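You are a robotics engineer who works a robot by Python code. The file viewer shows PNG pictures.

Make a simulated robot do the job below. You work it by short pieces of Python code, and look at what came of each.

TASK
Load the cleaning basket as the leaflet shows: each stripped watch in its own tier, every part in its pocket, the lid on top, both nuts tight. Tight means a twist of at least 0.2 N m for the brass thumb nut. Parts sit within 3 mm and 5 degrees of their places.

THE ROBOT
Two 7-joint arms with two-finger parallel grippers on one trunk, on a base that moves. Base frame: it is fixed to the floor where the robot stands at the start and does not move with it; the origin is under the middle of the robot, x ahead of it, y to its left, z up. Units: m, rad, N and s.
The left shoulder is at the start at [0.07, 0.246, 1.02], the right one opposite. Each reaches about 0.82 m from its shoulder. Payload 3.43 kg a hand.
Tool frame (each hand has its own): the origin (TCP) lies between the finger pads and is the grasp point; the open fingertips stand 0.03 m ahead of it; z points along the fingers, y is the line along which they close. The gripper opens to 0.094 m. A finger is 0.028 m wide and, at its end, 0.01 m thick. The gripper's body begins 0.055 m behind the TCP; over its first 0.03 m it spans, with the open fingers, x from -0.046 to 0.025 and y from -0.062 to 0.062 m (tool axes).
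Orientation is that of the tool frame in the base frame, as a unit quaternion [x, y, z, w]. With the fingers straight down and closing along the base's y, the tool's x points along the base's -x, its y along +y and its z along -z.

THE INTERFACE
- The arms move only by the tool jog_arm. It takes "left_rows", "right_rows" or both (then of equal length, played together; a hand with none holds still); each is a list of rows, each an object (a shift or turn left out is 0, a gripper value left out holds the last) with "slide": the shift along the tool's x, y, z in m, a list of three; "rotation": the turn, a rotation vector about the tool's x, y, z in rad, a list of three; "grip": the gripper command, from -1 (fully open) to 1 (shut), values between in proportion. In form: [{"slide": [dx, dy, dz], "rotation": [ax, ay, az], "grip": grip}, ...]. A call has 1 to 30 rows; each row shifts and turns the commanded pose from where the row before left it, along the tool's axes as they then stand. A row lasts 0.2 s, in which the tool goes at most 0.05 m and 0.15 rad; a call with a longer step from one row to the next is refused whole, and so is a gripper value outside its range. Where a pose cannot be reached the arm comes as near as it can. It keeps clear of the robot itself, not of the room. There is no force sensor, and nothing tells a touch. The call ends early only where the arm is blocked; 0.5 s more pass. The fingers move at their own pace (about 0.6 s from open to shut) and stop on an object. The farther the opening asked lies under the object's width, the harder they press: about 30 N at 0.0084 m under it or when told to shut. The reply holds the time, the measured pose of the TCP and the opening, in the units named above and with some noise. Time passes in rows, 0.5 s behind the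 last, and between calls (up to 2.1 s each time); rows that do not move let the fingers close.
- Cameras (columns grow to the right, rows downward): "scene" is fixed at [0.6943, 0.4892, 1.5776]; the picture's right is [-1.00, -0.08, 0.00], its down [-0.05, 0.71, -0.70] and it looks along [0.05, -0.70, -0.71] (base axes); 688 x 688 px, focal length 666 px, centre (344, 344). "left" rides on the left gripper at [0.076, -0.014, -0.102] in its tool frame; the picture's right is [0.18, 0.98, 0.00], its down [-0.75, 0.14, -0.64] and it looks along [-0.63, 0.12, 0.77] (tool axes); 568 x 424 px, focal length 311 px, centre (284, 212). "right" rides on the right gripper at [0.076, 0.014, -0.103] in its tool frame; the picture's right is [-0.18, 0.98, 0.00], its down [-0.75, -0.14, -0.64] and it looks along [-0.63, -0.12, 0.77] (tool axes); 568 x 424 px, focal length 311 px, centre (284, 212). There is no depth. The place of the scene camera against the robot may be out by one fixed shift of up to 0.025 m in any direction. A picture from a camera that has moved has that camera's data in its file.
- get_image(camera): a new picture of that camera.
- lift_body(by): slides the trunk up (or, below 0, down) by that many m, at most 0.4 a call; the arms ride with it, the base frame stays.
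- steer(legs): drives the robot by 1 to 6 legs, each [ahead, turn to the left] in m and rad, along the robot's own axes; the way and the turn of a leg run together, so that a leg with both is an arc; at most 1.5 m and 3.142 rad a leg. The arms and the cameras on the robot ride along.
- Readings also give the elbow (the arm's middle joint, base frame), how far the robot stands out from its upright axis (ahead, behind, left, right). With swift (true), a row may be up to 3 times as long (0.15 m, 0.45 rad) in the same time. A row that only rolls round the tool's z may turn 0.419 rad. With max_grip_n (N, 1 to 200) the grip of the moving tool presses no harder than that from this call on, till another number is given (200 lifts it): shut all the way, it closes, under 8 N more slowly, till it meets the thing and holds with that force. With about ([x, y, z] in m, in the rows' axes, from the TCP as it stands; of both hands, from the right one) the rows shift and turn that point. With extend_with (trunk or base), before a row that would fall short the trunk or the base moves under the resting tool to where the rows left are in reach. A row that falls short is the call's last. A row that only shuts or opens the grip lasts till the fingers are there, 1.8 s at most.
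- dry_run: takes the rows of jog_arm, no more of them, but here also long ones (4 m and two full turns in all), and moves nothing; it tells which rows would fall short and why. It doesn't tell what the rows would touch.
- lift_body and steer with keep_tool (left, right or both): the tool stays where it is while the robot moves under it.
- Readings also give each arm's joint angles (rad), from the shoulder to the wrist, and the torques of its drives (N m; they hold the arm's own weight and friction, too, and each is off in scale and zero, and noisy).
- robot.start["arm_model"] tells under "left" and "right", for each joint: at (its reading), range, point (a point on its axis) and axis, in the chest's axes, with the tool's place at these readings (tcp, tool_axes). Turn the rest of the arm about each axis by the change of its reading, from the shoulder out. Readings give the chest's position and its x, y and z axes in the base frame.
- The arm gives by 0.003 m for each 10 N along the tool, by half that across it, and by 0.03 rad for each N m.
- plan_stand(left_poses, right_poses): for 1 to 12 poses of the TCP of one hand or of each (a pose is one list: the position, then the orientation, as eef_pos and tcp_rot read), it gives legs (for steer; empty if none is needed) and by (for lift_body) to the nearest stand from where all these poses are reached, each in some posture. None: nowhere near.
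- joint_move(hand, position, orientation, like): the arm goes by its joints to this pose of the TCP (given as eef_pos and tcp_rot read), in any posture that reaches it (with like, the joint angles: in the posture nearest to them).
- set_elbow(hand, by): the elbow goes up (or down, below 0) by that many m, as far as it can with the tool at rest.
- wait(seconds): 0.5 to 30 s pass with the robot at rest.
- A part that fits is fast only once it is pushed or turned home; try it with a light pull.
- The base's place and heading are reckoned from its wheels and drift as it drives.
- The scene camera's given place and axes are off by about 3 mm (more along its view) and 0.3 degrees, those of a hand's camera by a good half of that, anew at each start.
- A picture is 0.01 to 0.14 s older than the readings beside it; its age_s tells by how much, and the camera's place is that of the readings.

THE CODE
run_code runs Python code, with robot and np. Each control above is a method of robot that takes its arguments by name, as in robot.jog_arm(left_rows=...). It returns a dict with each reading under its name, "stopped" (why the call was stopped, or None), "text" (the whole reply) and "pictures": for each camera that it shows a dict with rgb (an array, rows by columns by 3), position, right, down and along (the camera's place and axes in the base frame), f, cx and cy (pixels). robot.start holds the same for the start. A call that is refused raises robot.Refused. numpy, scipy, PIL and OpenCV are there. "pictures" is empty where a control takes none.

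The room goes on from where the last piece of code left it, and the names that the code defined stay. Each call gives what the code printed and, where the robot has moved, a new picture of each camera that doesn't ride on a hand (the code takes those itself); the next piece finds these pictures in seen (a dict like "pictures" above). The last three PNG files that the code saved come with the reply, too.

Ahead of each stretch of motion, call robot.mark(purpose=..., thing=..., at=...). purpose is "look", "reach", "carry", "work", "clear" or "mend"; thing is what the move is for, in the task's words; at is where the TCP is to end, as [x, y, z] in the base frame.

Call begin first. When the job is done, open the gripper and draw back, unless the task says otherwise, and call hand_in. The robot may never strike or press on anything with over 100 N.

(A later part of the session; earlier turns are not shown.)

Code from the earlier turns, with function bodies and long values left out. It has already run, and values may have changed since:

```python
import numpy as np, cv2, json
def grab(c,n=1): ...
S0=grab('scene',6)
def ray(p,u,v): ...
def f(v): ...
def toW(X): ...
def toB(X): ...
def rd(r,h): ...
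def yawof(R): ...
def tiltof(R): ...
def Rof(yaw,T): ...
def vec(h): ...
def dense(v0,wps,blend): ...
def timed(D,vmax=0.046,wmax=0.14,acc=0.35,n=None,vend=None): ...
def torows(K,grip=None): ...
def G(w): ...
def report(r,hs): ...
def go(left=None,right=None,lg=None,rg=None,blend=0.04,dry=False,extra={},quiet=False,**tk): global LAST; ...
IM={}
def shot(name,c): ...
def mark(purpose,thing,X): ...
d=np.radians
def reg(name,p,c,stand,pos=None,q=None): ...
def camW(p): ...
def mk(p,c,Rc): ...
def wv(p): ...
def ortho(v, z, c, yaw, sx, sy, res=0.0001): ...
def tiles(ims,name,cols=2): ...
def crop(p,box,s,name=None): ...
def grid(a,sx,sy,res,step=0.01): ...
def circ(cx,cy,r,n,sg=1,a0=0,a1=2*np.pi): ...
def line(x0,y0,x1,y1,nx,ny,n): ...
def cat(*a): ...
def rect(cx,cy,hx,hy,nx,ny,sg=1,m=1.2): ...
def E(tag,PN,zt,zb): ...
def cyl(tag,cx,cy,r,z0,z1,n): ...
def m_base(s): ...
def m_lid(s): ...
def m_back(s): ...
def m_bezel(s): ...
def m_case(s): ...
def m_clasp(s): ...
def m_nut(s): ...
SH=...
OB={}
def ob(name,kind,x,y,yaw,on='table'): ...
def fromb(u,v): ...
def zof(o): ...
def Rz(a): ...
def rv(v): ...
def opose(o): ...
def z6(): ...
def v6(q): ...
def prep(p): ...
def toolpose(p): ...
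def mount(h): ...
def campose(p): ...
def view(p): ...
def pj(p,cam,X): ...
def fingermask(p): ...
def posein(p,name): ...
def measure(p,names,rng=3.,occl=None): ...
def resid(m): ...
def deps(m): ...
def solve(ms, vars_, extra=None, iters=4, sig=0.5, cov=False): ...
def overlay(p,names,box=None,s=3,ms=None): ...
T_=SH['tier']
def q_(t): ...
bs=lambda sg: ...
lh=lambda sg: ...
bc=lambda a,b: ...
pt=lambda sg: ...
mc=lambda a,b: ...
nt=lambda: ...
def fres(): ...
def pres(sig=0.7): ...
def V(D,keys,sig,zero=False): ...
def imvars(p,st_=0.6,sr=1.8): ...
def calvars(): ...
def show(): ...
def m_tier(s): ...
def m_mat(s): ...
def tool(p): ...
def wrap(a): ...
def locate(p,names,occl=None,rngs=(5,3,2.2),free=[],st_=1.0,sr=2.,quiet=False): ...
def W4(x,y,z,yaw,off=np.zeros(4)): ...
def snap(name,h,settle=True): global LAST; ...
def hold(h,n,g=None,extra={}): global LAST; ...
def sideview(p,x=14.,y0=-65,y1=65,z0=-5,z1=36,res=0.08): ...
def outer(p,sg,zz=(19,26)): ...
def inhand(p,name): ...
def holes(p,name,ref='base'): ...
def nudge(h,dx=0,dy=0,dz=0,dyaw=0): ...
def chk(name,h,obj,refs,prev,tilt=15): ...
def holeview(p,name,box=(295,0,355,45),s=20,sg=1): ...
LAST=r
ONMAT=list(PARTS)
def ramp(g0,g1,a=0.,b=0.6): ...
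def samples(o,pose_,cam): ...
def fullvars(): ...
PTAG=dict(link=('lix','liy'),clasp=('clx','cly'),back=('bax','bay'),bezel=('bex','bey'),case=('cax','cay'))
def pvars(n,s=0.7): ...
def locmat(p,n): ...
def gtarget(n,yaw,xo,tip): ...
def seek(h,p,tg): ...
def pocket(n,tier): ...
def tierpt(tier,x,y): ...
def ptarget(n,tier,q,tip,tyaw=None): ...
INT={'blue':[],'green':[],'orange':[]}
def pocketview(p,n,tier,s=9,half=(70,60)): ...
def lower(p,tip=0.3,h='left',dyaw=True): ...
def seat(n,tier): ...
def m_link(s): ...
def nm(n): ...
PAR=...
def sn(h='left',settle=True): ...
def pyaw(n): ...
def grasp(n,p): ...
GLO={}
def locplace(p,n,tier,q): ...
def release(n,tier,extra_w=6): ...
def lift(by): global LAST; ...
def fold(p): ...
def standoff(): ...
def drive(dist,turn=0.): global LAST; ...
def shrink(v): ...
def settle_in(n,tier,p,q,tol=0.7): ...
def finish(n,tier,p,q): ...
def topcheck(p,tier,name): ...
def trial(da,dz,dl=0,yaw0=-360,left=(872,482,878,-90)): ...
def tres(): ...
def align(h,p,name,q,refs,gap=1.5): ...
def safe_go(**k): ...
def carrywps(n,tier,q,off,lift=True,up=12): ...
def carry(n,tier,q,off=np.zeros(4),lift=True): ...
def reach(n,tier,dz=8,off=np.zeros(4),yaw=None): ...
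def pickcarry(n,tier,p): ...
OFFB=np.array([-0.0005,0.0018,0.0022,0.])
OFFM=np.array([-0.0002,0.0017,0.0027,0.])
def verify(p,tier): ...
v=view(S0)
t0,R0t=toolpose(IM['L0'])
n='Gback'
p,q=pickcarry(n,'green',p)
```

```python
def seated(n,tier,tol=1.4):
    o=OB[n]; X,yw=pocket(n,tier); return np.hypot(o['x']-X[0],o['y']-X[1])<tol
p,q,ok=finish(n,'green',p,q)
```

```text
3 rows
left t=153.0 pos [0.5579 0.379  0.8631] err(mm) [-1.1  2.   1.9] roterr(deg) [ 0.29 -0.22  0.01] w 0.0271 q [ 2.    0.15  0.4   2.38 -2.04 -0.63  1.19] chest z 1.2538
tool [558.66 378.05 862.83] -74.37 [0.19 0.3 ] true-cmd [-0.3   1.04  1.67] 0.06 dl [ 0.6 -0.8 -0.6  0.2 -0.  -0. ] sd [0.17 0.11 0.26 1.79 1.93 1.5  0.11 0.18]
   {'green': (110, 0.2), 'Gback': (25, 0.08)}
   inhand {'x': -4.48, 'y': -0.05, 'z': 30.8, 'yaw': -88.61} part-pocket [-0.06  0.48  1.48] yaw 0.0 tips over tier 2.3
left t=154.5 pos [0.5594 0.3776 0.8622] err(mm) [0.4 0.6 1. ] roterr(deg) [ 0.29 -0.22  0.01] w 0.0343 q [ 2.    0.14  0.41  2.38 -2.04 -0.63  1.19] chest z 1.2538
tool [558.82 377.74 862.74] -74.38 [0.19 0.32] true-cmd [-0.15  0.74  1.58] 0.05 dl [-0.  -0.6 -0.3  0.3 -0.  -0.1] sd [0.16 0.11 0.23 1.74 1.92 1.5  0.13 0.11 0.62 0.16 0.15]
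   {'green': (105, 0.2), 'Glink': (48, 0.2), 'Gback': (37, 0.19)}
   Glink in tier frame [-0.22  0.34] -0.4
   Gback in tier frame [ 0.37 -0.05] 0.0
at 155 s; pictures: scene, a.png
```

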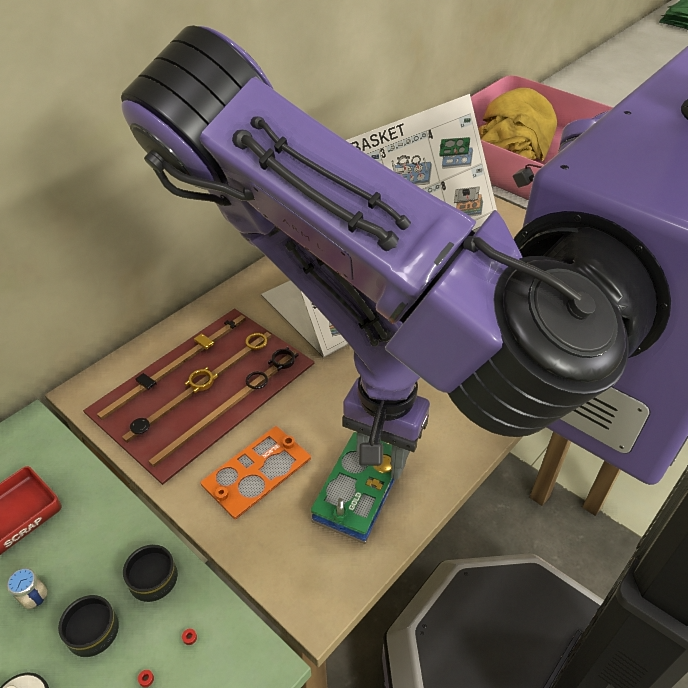

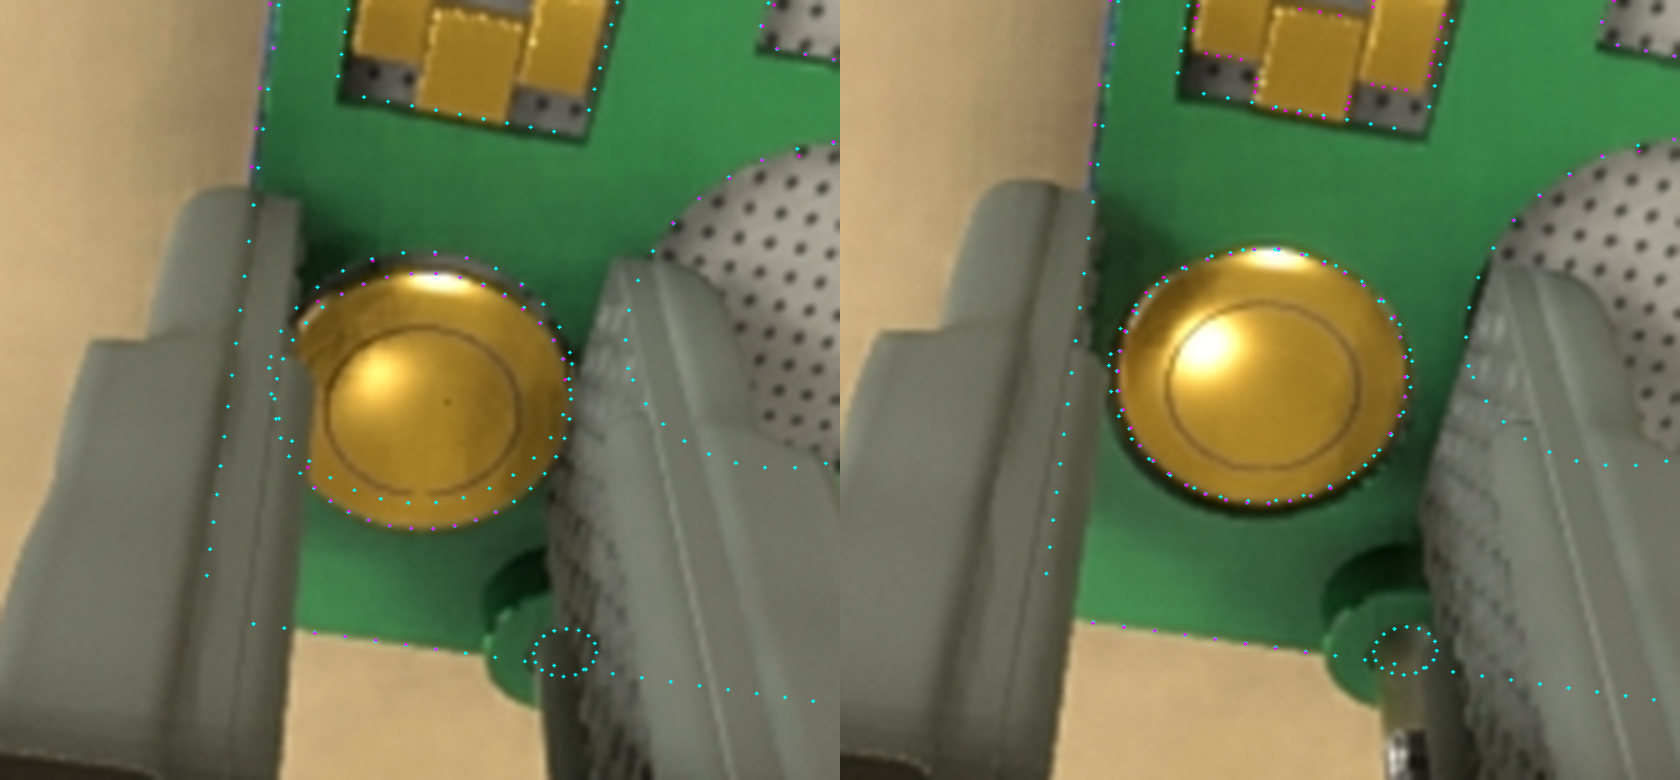

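```python
import inspect
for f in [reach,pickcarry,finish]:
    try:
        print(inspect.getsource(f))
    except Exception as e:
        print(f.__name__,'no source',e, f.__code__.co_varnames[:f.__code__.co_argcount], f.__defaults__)
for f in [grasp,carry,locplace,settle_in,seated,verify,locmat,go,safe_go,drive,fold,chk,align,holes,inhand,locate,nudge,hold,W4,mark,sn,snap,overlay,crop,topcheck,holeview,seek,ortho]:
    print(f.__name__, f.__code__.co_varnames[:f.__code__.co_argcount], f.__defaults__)
print(PAR)
print(ONMAT, INT)
for k,v in OB.items(): print(k,{a:(round(float(b),2) if isinstance(b,(float,np.floating)) else b) for a,b in v.items()})
print(vec('left'),vec('right'))
ps=grab('scene')
from PIL import Image
Image.fromarray(ps['rgb']).save('s.png')
```

```text
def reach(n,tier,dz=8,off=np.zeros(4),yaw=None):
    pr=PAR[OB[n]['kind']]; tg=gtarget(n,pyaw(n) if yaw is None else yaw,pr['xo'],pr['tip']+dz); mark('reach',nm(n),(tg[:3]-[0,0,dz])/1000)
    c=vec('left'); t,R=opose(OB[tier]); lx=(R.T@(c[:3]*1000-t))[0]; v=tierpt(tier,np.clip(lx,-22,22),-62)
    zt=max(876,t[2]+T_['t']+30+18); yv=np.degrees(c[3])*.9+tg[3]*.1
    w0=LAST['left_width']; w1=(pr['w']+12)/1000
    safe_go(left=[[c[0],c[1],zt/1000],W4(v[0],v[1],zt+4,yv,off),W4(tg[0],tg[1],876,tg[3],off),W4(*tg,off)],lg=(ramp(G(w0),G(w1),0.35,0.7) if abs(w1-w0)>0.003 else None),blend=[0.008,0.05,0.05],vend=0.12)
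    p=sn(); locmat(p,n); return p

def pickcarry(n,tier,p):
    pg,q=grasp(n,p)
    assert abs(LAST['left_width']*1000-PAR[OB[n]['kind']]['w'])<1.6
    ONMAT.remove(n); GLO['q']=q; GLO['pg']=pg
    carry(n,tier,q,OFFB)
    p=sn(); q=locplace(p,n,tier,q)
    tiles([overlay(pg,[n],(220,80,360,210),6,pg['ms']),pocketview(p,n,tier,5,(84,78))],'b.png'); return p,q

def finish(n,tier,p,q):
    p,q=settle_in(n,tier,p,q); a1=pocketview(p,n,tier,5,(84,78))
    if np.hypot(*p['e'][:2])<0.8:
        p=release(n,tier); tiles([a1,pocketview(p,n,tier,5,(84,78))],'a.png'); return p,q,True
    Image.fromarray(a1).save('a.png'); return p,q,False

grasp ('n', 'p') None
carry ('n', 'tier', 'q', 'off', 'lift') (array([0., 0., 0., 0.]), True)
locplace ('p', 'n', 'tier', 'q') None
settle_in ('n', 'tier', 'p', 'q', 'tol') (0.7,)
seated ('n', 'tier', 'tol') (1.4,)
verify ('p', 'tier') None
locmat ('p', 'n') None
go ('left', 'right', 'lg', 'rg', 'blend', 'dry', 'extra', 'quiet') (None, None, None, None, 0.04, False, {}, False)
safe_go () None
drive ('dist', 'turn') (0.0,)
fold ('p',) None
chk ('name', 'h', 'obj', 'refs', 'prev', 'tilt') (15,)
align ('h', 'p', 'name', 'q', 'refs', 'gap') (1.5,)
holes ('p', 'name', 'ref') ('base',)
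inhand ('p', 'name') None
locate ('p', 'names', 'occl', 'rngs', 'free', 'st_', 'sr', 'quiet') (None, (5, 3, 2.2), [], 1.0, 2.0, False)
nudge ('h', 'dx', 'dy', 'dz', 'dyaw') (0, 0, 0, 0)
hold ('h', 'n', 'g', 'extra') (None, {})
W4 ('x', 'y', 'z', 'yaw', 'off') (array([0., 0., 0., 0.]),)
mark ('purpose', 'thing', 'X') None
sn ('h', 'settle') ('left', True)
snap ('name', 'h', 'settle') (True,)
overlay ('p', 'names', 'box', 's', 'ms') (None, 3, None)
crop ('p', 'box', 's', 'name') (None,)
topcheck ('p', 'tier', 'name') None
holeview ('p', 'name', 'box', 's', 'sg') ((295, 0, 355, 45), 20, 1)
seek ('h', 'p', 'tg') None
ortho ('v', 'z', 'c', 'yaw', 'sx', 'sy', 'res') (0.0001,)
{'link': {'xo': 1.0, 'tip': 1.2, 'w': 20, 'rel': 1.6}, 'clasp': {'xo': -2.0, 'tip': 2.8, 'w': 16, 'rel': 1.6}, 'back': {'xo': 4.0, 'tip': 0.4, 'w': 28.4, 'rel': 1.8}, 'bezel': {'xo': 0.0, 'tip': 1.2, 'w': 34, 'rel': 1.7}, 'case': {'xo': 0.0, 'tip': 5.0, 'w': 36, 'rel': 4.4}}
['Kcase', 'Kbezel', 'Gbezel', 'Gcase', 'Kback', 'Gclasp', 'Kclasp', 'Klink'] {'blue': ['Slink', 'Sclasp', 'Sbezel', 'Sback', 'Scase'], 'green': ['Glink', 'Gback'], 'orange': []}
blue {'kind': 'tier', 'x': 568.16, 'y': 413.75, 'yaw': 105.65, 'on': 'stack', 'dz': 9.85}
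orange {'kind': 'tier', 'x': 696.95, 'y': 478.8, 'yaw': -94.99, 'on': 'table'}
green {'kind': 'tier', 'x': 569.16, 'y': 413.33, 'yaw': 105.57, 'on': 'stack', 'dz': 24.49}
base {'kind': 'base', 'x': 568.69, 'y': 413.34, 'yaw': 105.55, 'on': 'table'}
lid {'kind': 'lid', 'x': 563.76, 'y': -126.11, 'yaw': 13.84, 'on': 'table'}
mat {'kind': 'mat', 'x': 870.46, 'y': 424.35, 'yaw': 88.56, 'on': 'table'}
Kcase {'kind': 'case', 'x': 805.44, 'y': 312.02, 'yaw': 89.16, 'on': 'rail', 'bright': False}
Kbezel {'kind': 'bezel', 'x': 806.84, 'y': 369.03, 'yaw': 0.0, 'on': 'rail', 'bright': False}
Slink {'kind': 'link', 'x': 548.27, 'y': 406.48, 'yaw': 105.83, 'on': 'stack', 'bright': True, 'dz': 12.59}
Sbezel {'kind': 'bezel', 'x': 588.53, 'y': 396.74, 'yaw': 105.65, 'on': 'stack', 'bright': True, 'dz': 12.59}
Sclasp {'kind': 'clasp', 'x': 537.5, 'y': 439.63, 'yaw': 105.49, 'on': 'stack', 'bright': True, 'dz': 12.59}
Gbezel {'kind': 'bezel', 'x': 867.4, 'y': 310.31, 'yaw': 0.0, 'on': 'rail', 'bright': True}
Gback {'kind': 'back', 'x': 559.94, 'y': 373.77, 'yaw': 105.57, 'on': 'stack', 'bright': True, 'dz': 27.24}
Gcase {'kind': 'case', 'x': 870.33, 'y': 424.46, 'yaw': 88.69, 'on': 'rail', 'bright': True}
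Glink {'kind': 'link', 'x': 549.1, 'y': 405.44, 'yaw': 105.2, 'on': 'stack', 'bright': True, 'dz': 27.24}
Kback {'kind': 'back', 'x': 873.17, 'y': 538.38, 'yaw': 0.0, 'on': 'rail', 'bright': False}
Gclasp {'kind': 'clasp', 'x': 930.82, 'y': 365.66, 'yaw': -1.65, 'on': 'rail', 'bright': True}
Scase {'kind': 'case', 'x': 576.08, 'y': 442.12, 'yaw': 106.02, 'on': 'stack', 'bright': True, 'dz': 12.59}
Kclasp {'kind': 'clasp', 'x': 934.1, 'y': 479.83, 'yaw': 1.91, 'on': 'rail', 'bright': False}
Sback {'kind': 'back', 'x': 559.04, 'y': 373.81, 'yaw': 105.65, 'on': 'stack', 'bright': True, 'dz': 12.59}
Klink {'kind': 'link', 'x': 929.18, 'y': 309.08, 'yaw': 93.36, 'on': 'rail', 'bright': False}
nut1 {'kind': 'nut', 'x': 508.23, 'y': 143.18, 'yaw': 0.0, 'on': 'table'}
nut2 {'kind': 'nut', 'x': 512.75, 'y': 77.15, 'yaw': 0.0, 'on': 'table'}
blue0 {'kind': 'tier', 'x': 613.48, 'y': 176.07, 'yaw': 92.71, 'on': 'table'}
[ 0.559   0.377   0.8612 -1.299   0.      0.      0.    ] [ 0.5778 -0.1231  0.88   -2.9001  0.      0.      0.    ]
at 155 s; pictures: s.png
```

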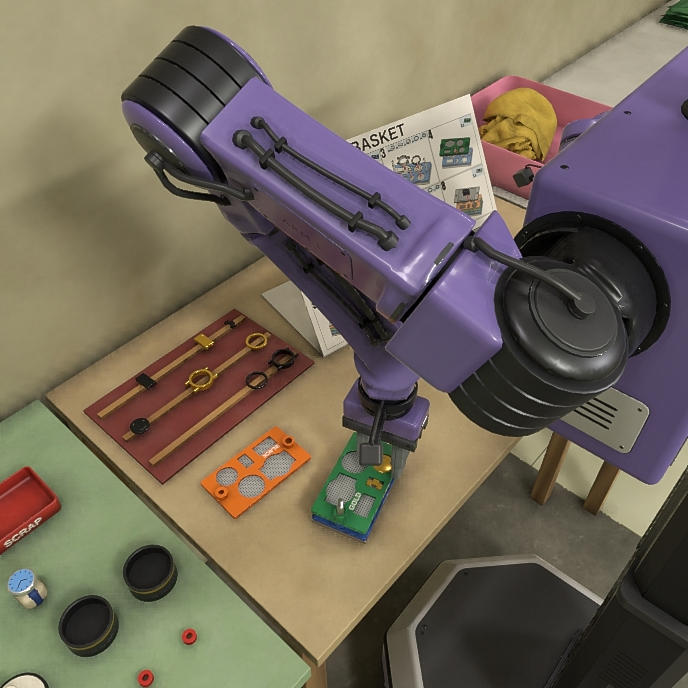

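```python
n='Gbezel'; PAR['bezel']['xo']=4.5
p=reach(n,'green',off=OFFM)
Image.fromarray(overlay(p,['mat']+ONMAT,None,2,p['ms'])).save('a.png')
print(tool(p))
```

```text
14 rows
left t=157.7 pos [0.8681 0.3131 0.8517] err(mm) [ 0.4 -0.1  2.4] roterr(deg) [ 0.05 -0.15  0.19] w 0.0464 q [ 1.63  0.08  0.69  1.12 -0.77 -0.99 -0.53] chest z 1.2555
tool [866.98 312.43 851.48] -91.33 [0.4 0.1] true-cmd [-0.73 -0.68  2.2 ] 0.11 dl [-0.5 -1.4 -0.8 -0.2 -2.4 -0.2] sd [0.08 0.08 0.08 1.53 1.11 0.7  0.1  0.1 ]
   {'mat': (103, 0.19), 'Kcase': (77, 0.49), 'Kbezel': (29, 0.42), 'Gbezel': (76, 0.25), 'Gclasp': (48, 0.27), 'Klink': (26, 0.49)}
   Gbezel 867.31 310.31 0.0
(array([866.9832, 312.4346, 851.481 ]), np.float64(-91.325042700787), array([0.4044, 0.101 ]))
at 158 s; pictures: scene, a.png
```

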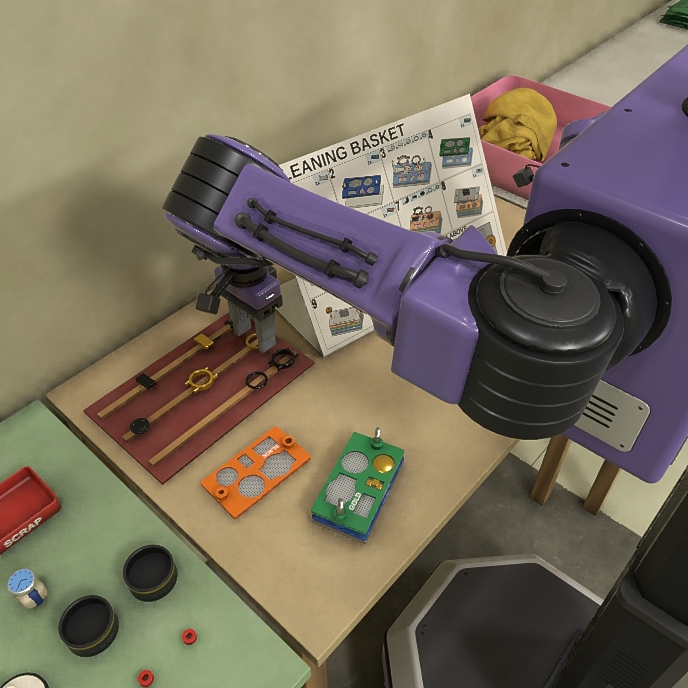

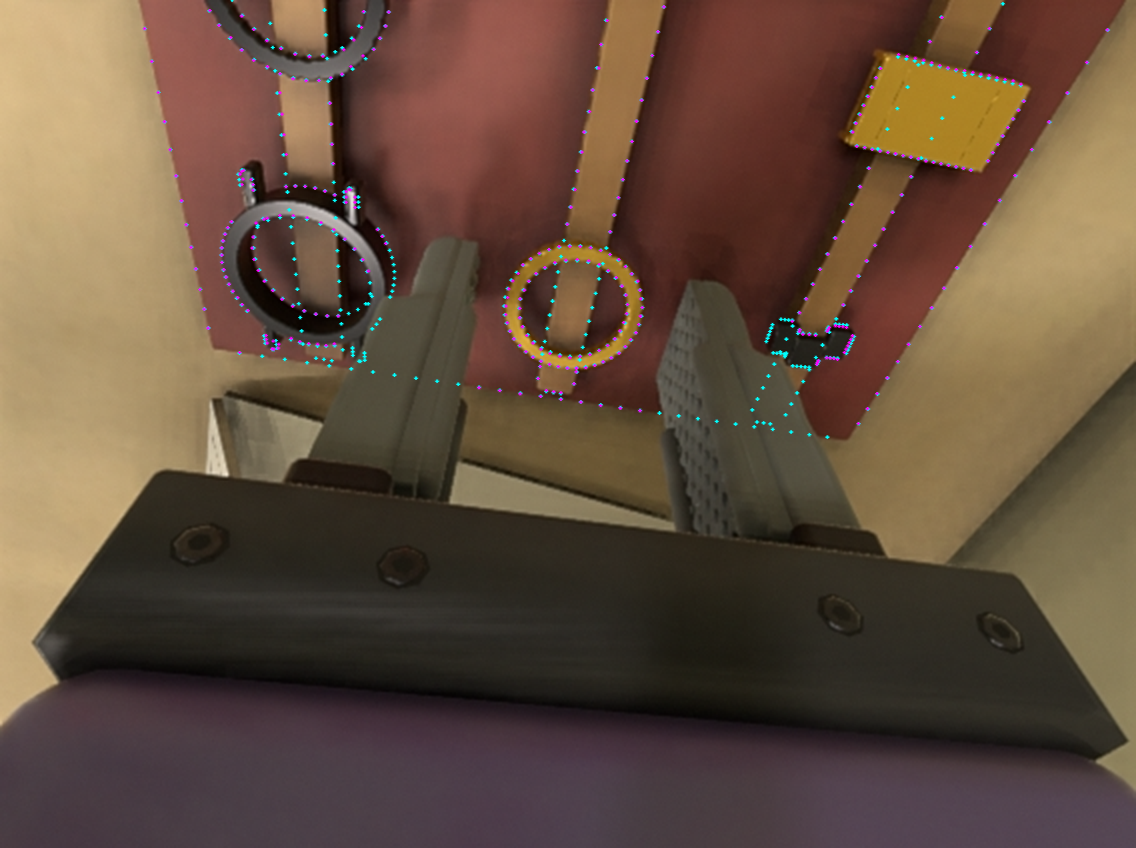

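```python
p,q=pickcarry(n,'green',p)
```

```text
3 rows
left t=159.1 pos [0.8687 0.3155 0.8436] err(mm) [ 0.6 -0.   1.8] roterr(deg) [ 0.15 -0.21 -0.21] w 0.0464 q [ 1.61  0.08  0.69  1.1  -0.77 -0.98 -0.55] chest z 1.2555
left t=160.4 pos [0.8683 0.3158 0.8432] err(mm) [0.2 0.3 1.4] roterr(deg) [ 0.25 -0.26 -0.36] w 0.0329 q [ 1.61  0.08  0.69  1.1  -0.77 -0.98 -0.55] chest z 1.2555
tool [867.49 315.91 843.33] -91.81 [0.37 0.21] true-cmd [-0.66  0.43  1.54] -0.26 dl [-0.7 -0.8 -0.6 -0.3 -1.6  0.3] sd [0.06 0.06 0.07 1.39 0.97 0.63 0.11 0.1 ]
   {'mat': (105, 0.2), 'Kcase': (102, 0.53), 'Kbezel': (37, 0.57), 'Gbezel': (63, 0.3), 'Gclasp': (48, 0.18), 'Klink': (39, 0.39)}
   Gbezel 867.49 310.08 0.0
   inhand {'x': -5.95, 'y': -0.01, 'z': 30.52, 'yaw': -88.19, 'rx': 0.0, 'ry': 0.0}
13 rows
left t=163.6 pos [0.5899 0.4008 0.867 ] err(mm) [0.6 0.4 2.5] roterr(deg) [ 0.15  0.07 -0.06] w 0.0329 q [ 2.08  0.17  0.32  2.34 -2.   -0.5   1.01] chest z 1.2533
tool [588.47 401.72 866.54] -74.46 [-0.01  0.09] true-cmd [-0.88  1.37  2.01] -0.03 dl [-0.5 -0.6 -0.2 -0.2 -0.1 -0.8] sd [0.1  0.13 0.18 1.81 1.91 1.35 0.1  0.13]
   {'green': (114, 0.17), 'Gbezel': (62, 0.46)}
   inhand {'x': -5.81, 'y': -0.14, 'z': 30.52, 'yaw': -88.19} part-pocket [-0.56 -0.28  5.48] yaw 0.0 tips over tier 6.01
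at 164 s; pictures: scene, b.png
```

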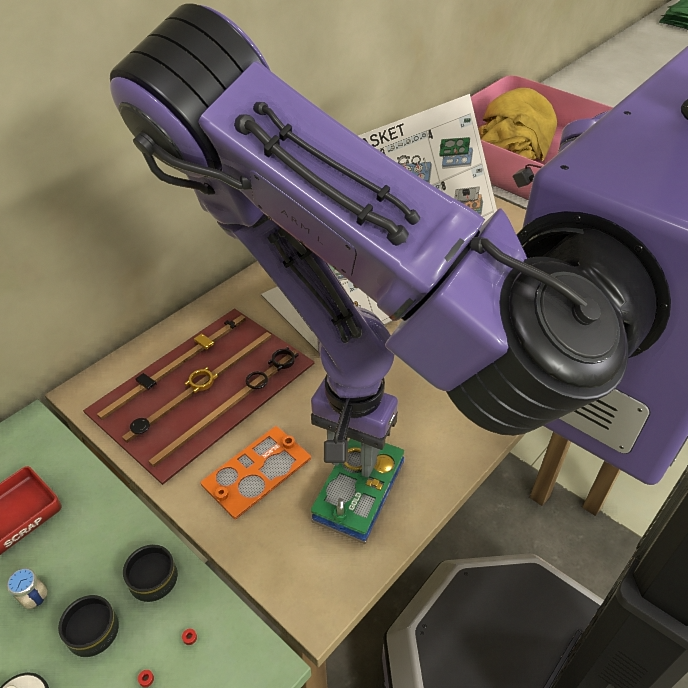

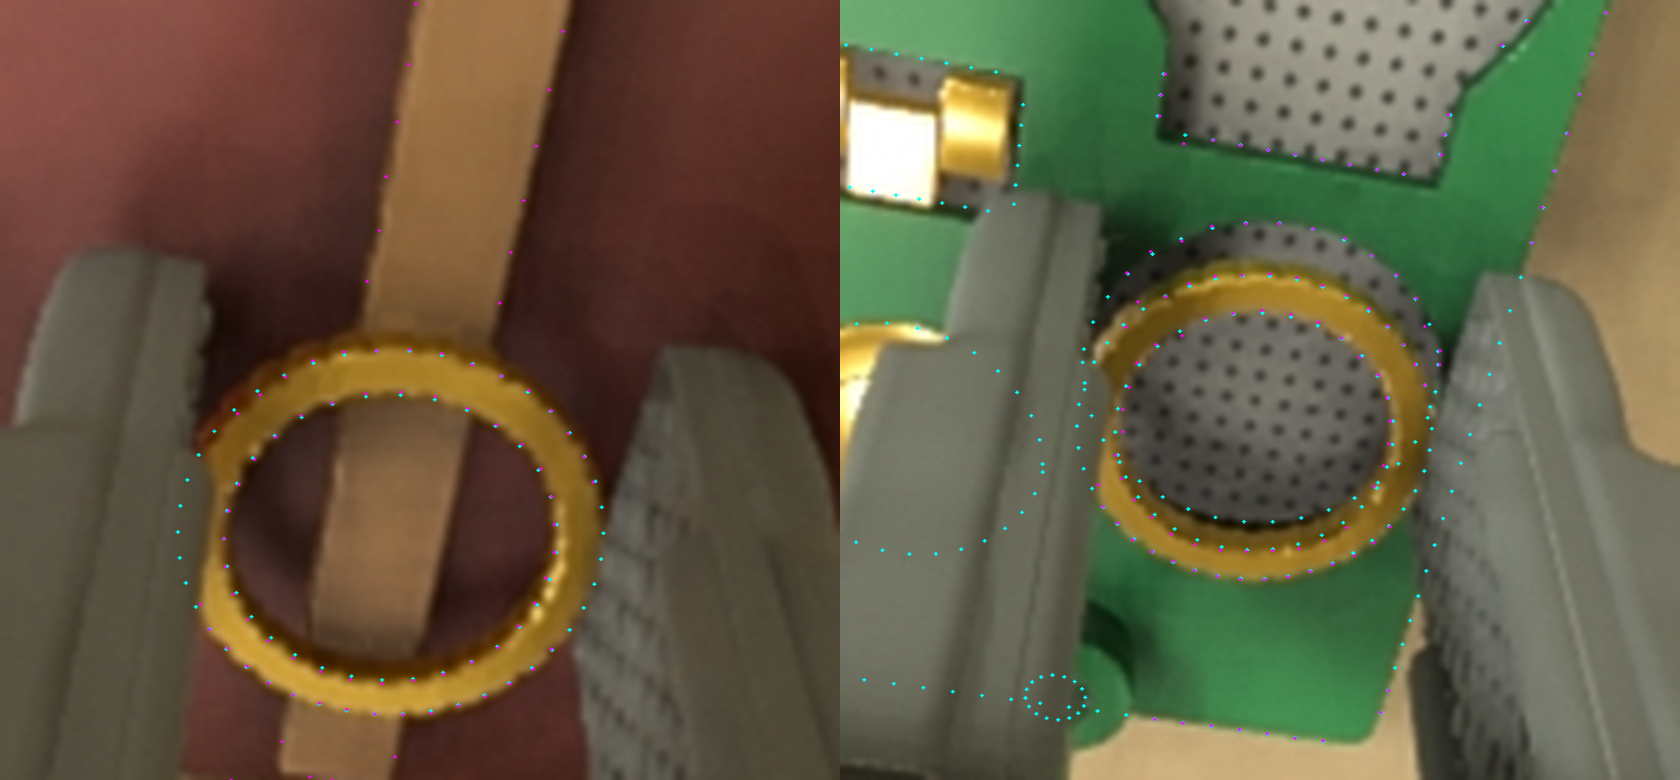

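```python
for k in SH: 
    if k in('link','back','bezel','clasp','case','nut'): print(k,{a:round(float(b),2) for a,b in SH[k].items()})
Image.fromarray(overlay(p,['green','Glink','Gback','Gbezel'],(170,50,400,260),5,p['ms'])).save('a.png')
```

```text
back {'r': 14.19, 'h': 2.04, 'b': 0.3}
bezel {'r': 16.95, 'ri': 13.3, 'h': 3.15, 'b': 0.3}
case {'r': 18.08, 'ri': 14.27, 'h': 8.28, 'b': 0.3, 'lx': 22.33, 'ly': 10.6, 'lw': 1.62, 'lt': 6.47, 'lb': 7.86}
clasp {'hx': 15.23, 'hy': 8.02, 'h': 5.48, 'b': 0.3}
link {'hx': 6.0, 'hy': 10.37, 'a': 3.47, 'm': 4.02, 'h': 2.84, 'b': 0.3}
nut {'r': 12.45, 'ri': 3.08, 'h': 14.59, 'b': 0.0}
at 164 s; pictures: a.png
```

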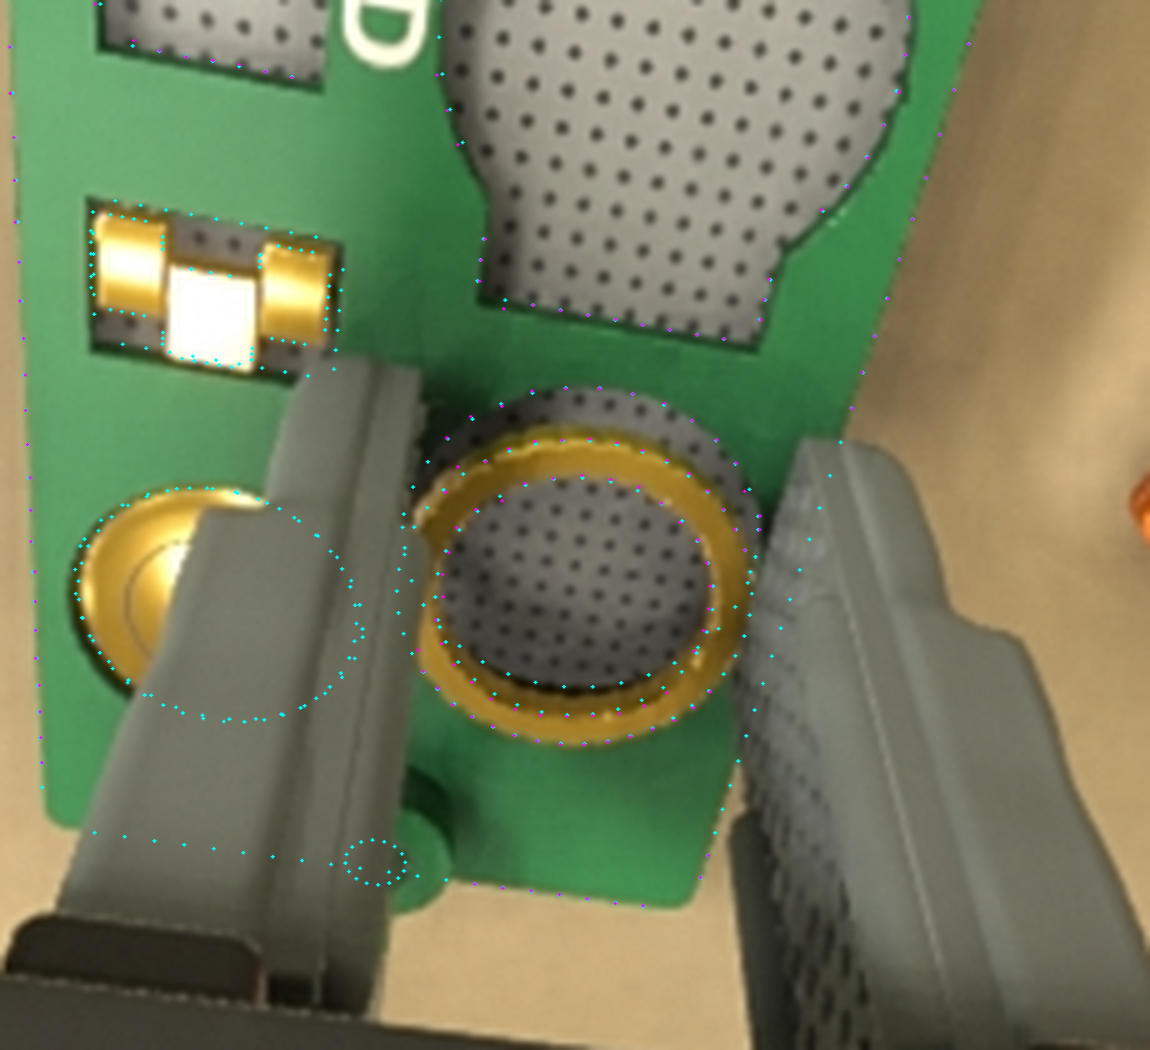

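```python
p,q,ok=finish(n,'green',p,q); print(ok)
```

```text
4 rows
left t=165.0 pos [0.5892 0.4018 0.8611] err(mm) [-0.5  1.3  0.9] roterr(deg) [ 0.    0.   -0.06] w 0.0329 q [ 2.05  0.17  0.32  2.33 -2.02 -0.5   1.02] chest z 1.2533
tool [589.56 402.07 861.43] -74.44 [-0.02  0.03] true-cmd [-0.1   1.57  1.21] -0.01 dl [ 1.4 -0.4 -0.6 -0.1 -0.1 -0.4] sd [0.1  0.14 0.18 1.8  1.9  1.32 0.09 0.12]
   {'green': (108, 0.14), 'Gbezel': (63, 0.26)}
   inhand {'x': -5.76, 'y': -0.01, 'z': 30.52, 'yaw': -88.19} part-pocket [0.64 0.11 0.38] yaw 0.0 tips over tier 0.9
left t=166.3 pos [0.5891 0.4015 0.8611] err(mm) [-0.5  1.   0.9] roterr(deg) [ 0.    0.   -0.06] w 0.0396 q [ 2.05  0.17  0.32  2.33 -2.02 -0.5   1.02] chest z 1.2533
tool [587.52 401.31 861.41] -74.39 [-0.06  0.03] true-cmd [-2.14  0.8   1.18] 0.04 dl [-0.6 -0.9 -0.6  0.3  0.4  0.5] sd [0.14 0.18 0.32 1.93 1.94 1.83 0.17 0.15 0.76 1.   1.   0.18 0.14]
   {'green': (45, 0.13), 'Glink': (37, 0.28), 'Gbezel': (75, 0.24)}
   Glink in tier frame [-0.26  2.45] -0.4
   Gback in tier frame [ 0.37 -0.05] 0.0
   Gbezel in tier frame [-0.11  1.95] 0.0
True
at 166 s; pictures: scene, a.png
```

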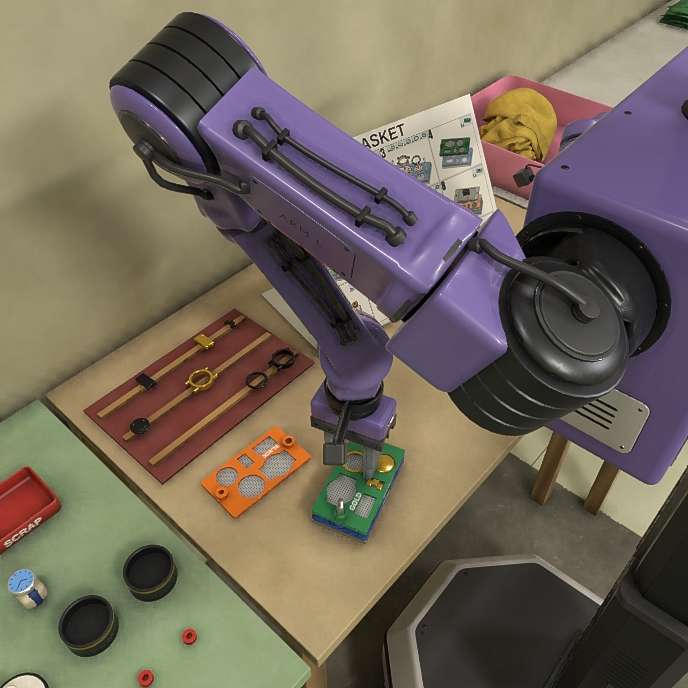

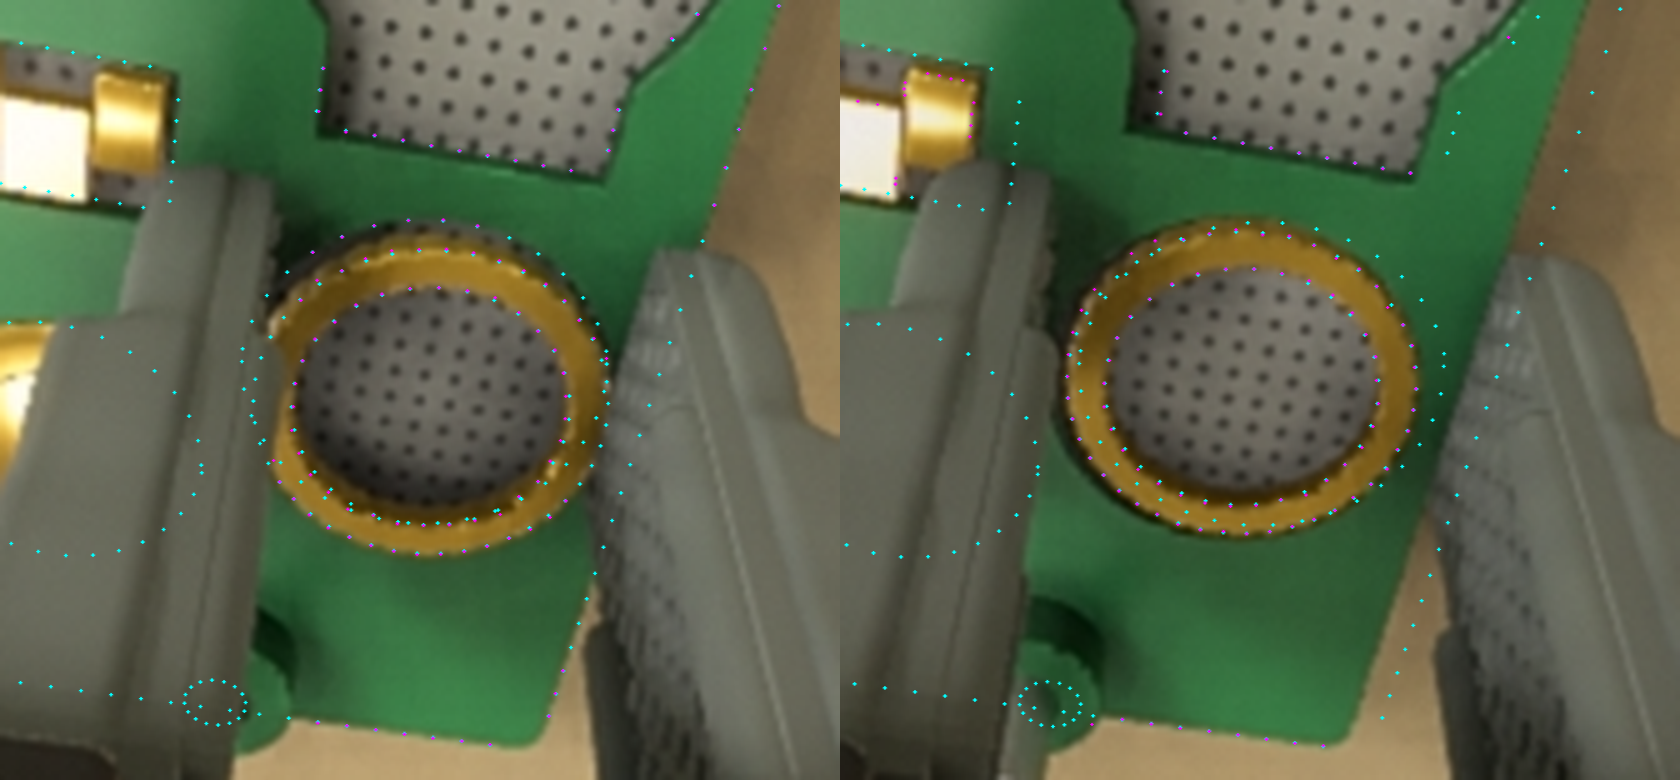

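```python
p['dl'].update(x=1.4,y=-0.4,z=-0.6)
for k in INT['green']:
    X,yw=pocket(k,'green'); OB[k].update(x=X[0],y=X[1])
p['skip']={'green':[OB[k]['kind'] for k in INT['green']]+['hb','hs']}
locate(p,['green'],occl=['base']+INT['green'],rngs=(8,5,3),st_=3)
verify(p,'green')
Image.fromarray(overlay(p,['green']+INT['green'],(170,0,430,260),4,p['ms'])).save('a.png')
```

```text
tool [590.28 402.04 861.34] -74.4 [-0.03  0.01] true-cmd [0.62 1.54 1.12] 0.03 dl [ 2.2 -0.1 -0.6 -0.1 -0.   0.3] sd [0.1  0.14 0.17 1.81 1.91 1.32]
   {'green': (102, 0.18)}
tool [590.28 402.03 861.32] -74.41 [-0.04  0.02] true-cmd [0.61 1.53 1.1 ] 0.02 dl [ 2.2 -0.1 -0.6  0.1  0.1  0.2] sd [0.1  0.13 0.17 1.78 1.89 1.32 0.13 0.14 0.78 0.22 0.8  0.11 0.13]
   {'green': (102, 0.16), 'Glink': (37, 0.25), 'Gback': (4, 0.16), 'Gbezel': (76, 0.25)}
   Glink in tier frame [-0.23 -0.1 ] -0.5
   Gback in tier frame [-0.16 -0.46] 0.0
   Gbezel in tier frame [-0.1  -0.85] 0.0
at 166 s; pictures: a.png
```

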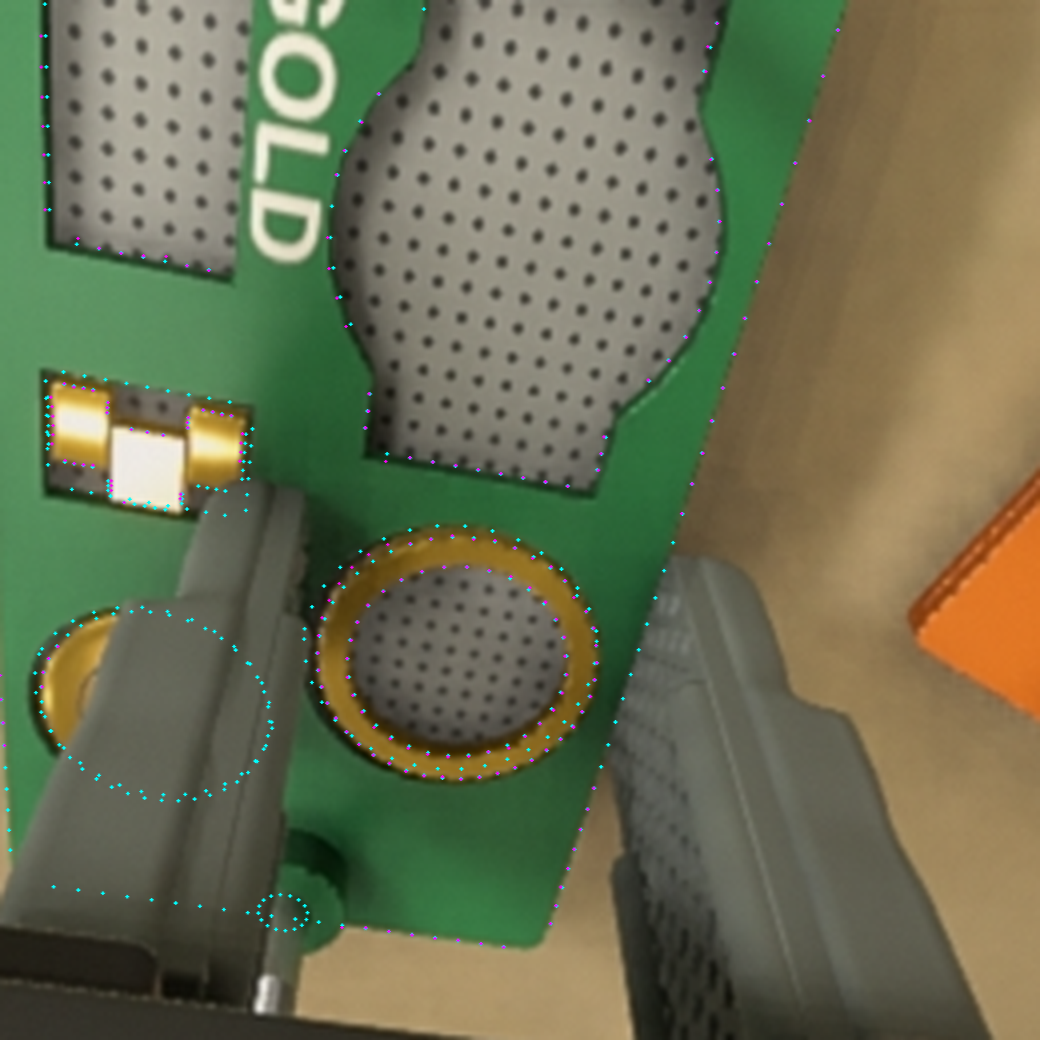

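```python
PAR['bezel']['xo']=0.
n='Gclasp'
p=reach(n,'green',off=OFFM)
Image.fromarray(overlay(p,['mat']+ONMAT,None,2,p['ms'])).save('a.png')
```

```text
16 rows
left t=169.9 pos [0.9331 0.364  0.8529] err(mm) [0.1 0.1 2. ] roterr(deg) [ 0.08  0.14 -0.27] w 0.0291 q [ 1.54 -0.    0.52  0.71 -0.36 -1.11  0.68] chest z 1.2536
tool [931.89 364.51 853.24] -1.96 [0.04 0.08] true-cmd [-1.13  0.61  2.36] -0.31 dl [-0.7 -1.   0.  -0.1 -0.3 -0.1] sd [0.08 0.1  0.11 1.11 1.52 0.67 0.14 0.12 0.63]
   {'mat': (134, 0.16), 'Gcase': (70, 0.49), 'Gclasp': (48, 0.27), 'Kclasp': (47, 0.12), 'Klink': (45, 0.25)}
   Gclasp 931.03 365.73 -1.4
at 170 s; pictures: scene, a.png
```

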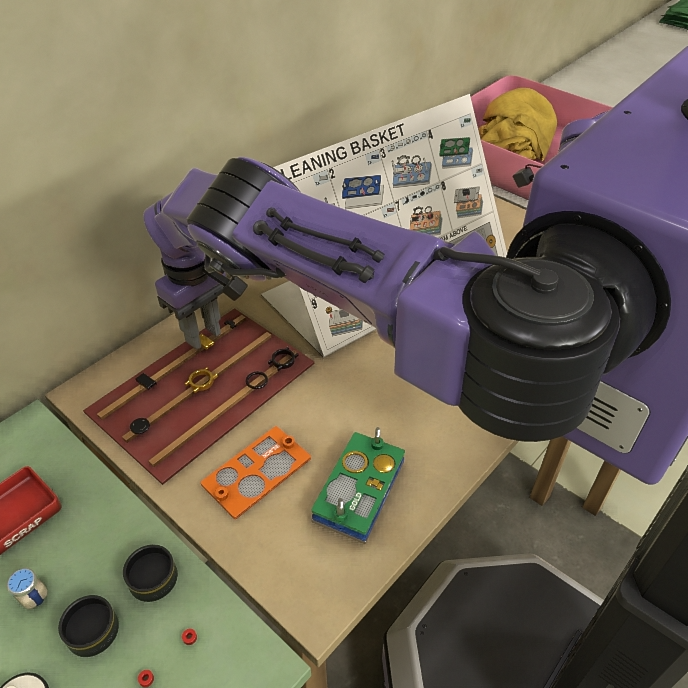

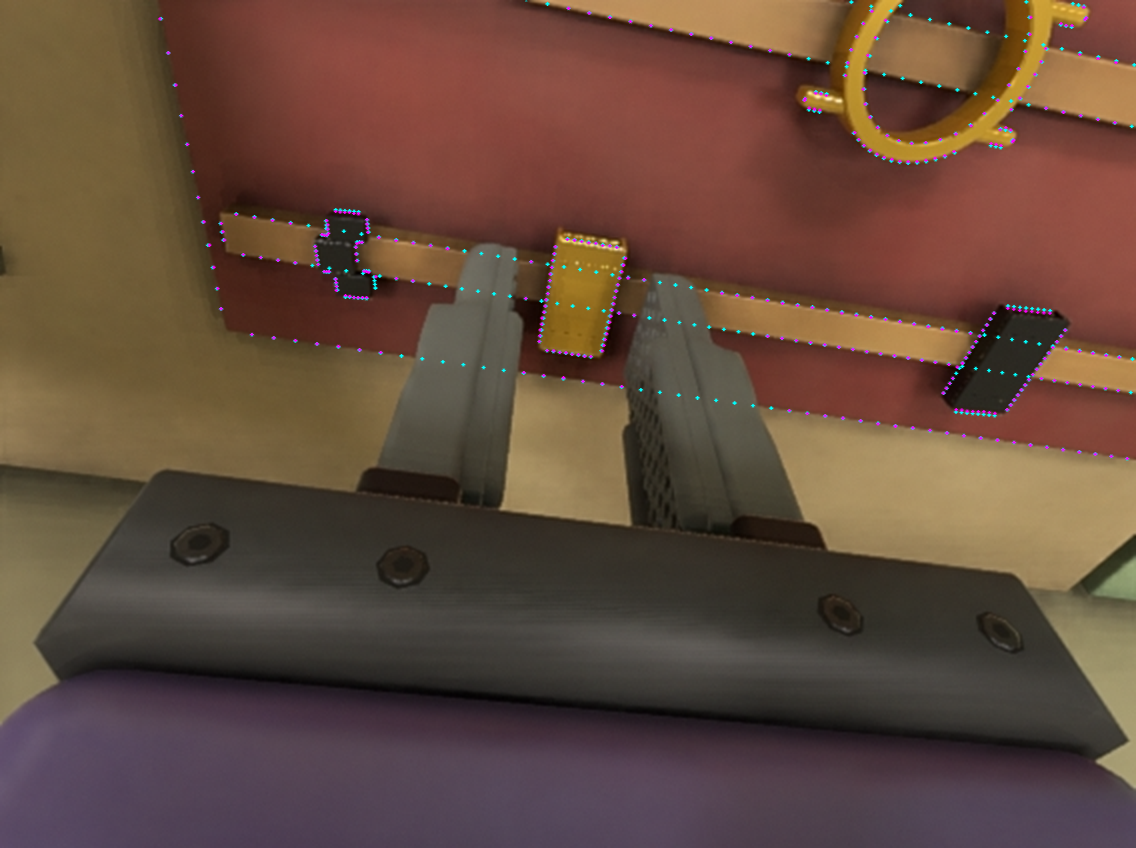

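```python
def pickback(n,tier,p):
    pg,q=grasp(n,p)
    assert abs(LAST['left_width']*1000-PAR[OB[n]['kind']]['w'])<1.6
    ONMAT.remove(n); GLO['q']=q; GLO['pg']=pg
    wps,tg=carrywps(n,tier,q,OFFB); mark('carry',nm(n),(tg[:3]-[0,0,4.5])/1000)
    c=vec('left'); go(left=[[c[0],c[1],0.876,c[3]]])
    drive(-0.07)
    p=sn(settle=False); p['held']={n:dict(q)}
    names=['mat']+ONMAT+(['orange'] if OB['orange']['on']=='table' else [])
    locate(p,names,occl=names+[n],rngs=(8,5,3),st_=4,sr=4)
    Image.fromarray(overlay(p,names+[n],None,2,p['ms'])).save('a.png')
    return p,q
p,q=pickback(n,'green',p)
```

```text
3 rows
left t=171.4 pos [0.9348 0.3666 0.845 ] err(mm) [0.6 1.6 1.8] roterr(deg) [ 0.    0.   -0.47] w 0.0291 q [ 1.51 -0.01  0.52  0.67 -0.36 -1.11  0.67] chest z 1.2536
left t=172.5 pos [0.9346 0.367  0.8446] err(mm) [0.4 2.  1.4] roterr(deg) [0.   0.   0.04] w 0.0157 q [ 1.51 -0.01  0.52  0.67 -0.35 -1.11  0.68] chest z 1.2536
tool [932.94 367.02 845.13] -1.02 [0.03 0.04] true-cmd [-1.21  1.95  1.9 ] 0.07 dl [-0.2 -0.6 -0.5  0.4 -0.2  0.1] sd [0.07 0.09 0.09 1.02 1.5  0.64 0.14 0.33 1.35]
   {'mat': (131, 0.15), 'Gcase': (73, 0.46), 'Gclasp': (22, 0.16), 'Kclasp': (46, 0.19), 'Klink': (45, 0.41)}
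   Gclasp 931.09 365.84 -1.0
   inhand {'x': 1.85, 'y': -1.23, 'z': 32.34, 'yaw': 179.98, 'rx': 0.0, 'ry': 0.0}
3 rows
left t=173.7 pos [0.934  0.364  0.8764] err(mm) [-0.2 -1.1  0.4] roterr(deg) [0.   0.   0.04] w 0.0157 q [ 1.63  0.02  0.51  0.8  -0.35 -1.11  0.71] chest z 1.2536
drove [-0.0654  0.0006  0.    ] 0.0004 None chest [0.2418 0.2298 1.2538]
left t=176.0 pos [0.8669 0.3646 0.8784] err(mm) [-1.9 -1.2  2.4] roterr(deg) [ 0.03 -0.11  0.12] w 0.0157 q [ 1.63  0.02  0.51  0.8  -0.35 -1.11  0.71] chest z 1.2538
right t=176.0 pos [ 0.5121 -0.1254  0.8808] err(mm) [-0.5 -2.9  0.8] roterr(deg) [0.   0.   0.13] w 0.05 q [1.29 1.73 1.13 2.37 0.7  1.24 0.18] chest z 1.2538
tool [867.09 364.71 877.37] -0.97 [-0.11  0.08] true-cmd [-1.64 -1.08  1.37] 0.1 dl [ 1.4 -0.6 -0.9  0.1  2.1 -1.2] sd [0.09 0.1  0.14 0.89 1.52 0.54]
   {'mat': (255, 0.13), 'Kcase': (28, 0.28), 'Kbezel': (36, 0.32), 'Gcase': (93, 0.26), 'Kback': (23, 0.42), 'Kclasp': (45, 0.3), 'Klink': (48, 0.4)}
at 176 s; pictures: scene, a.png
```

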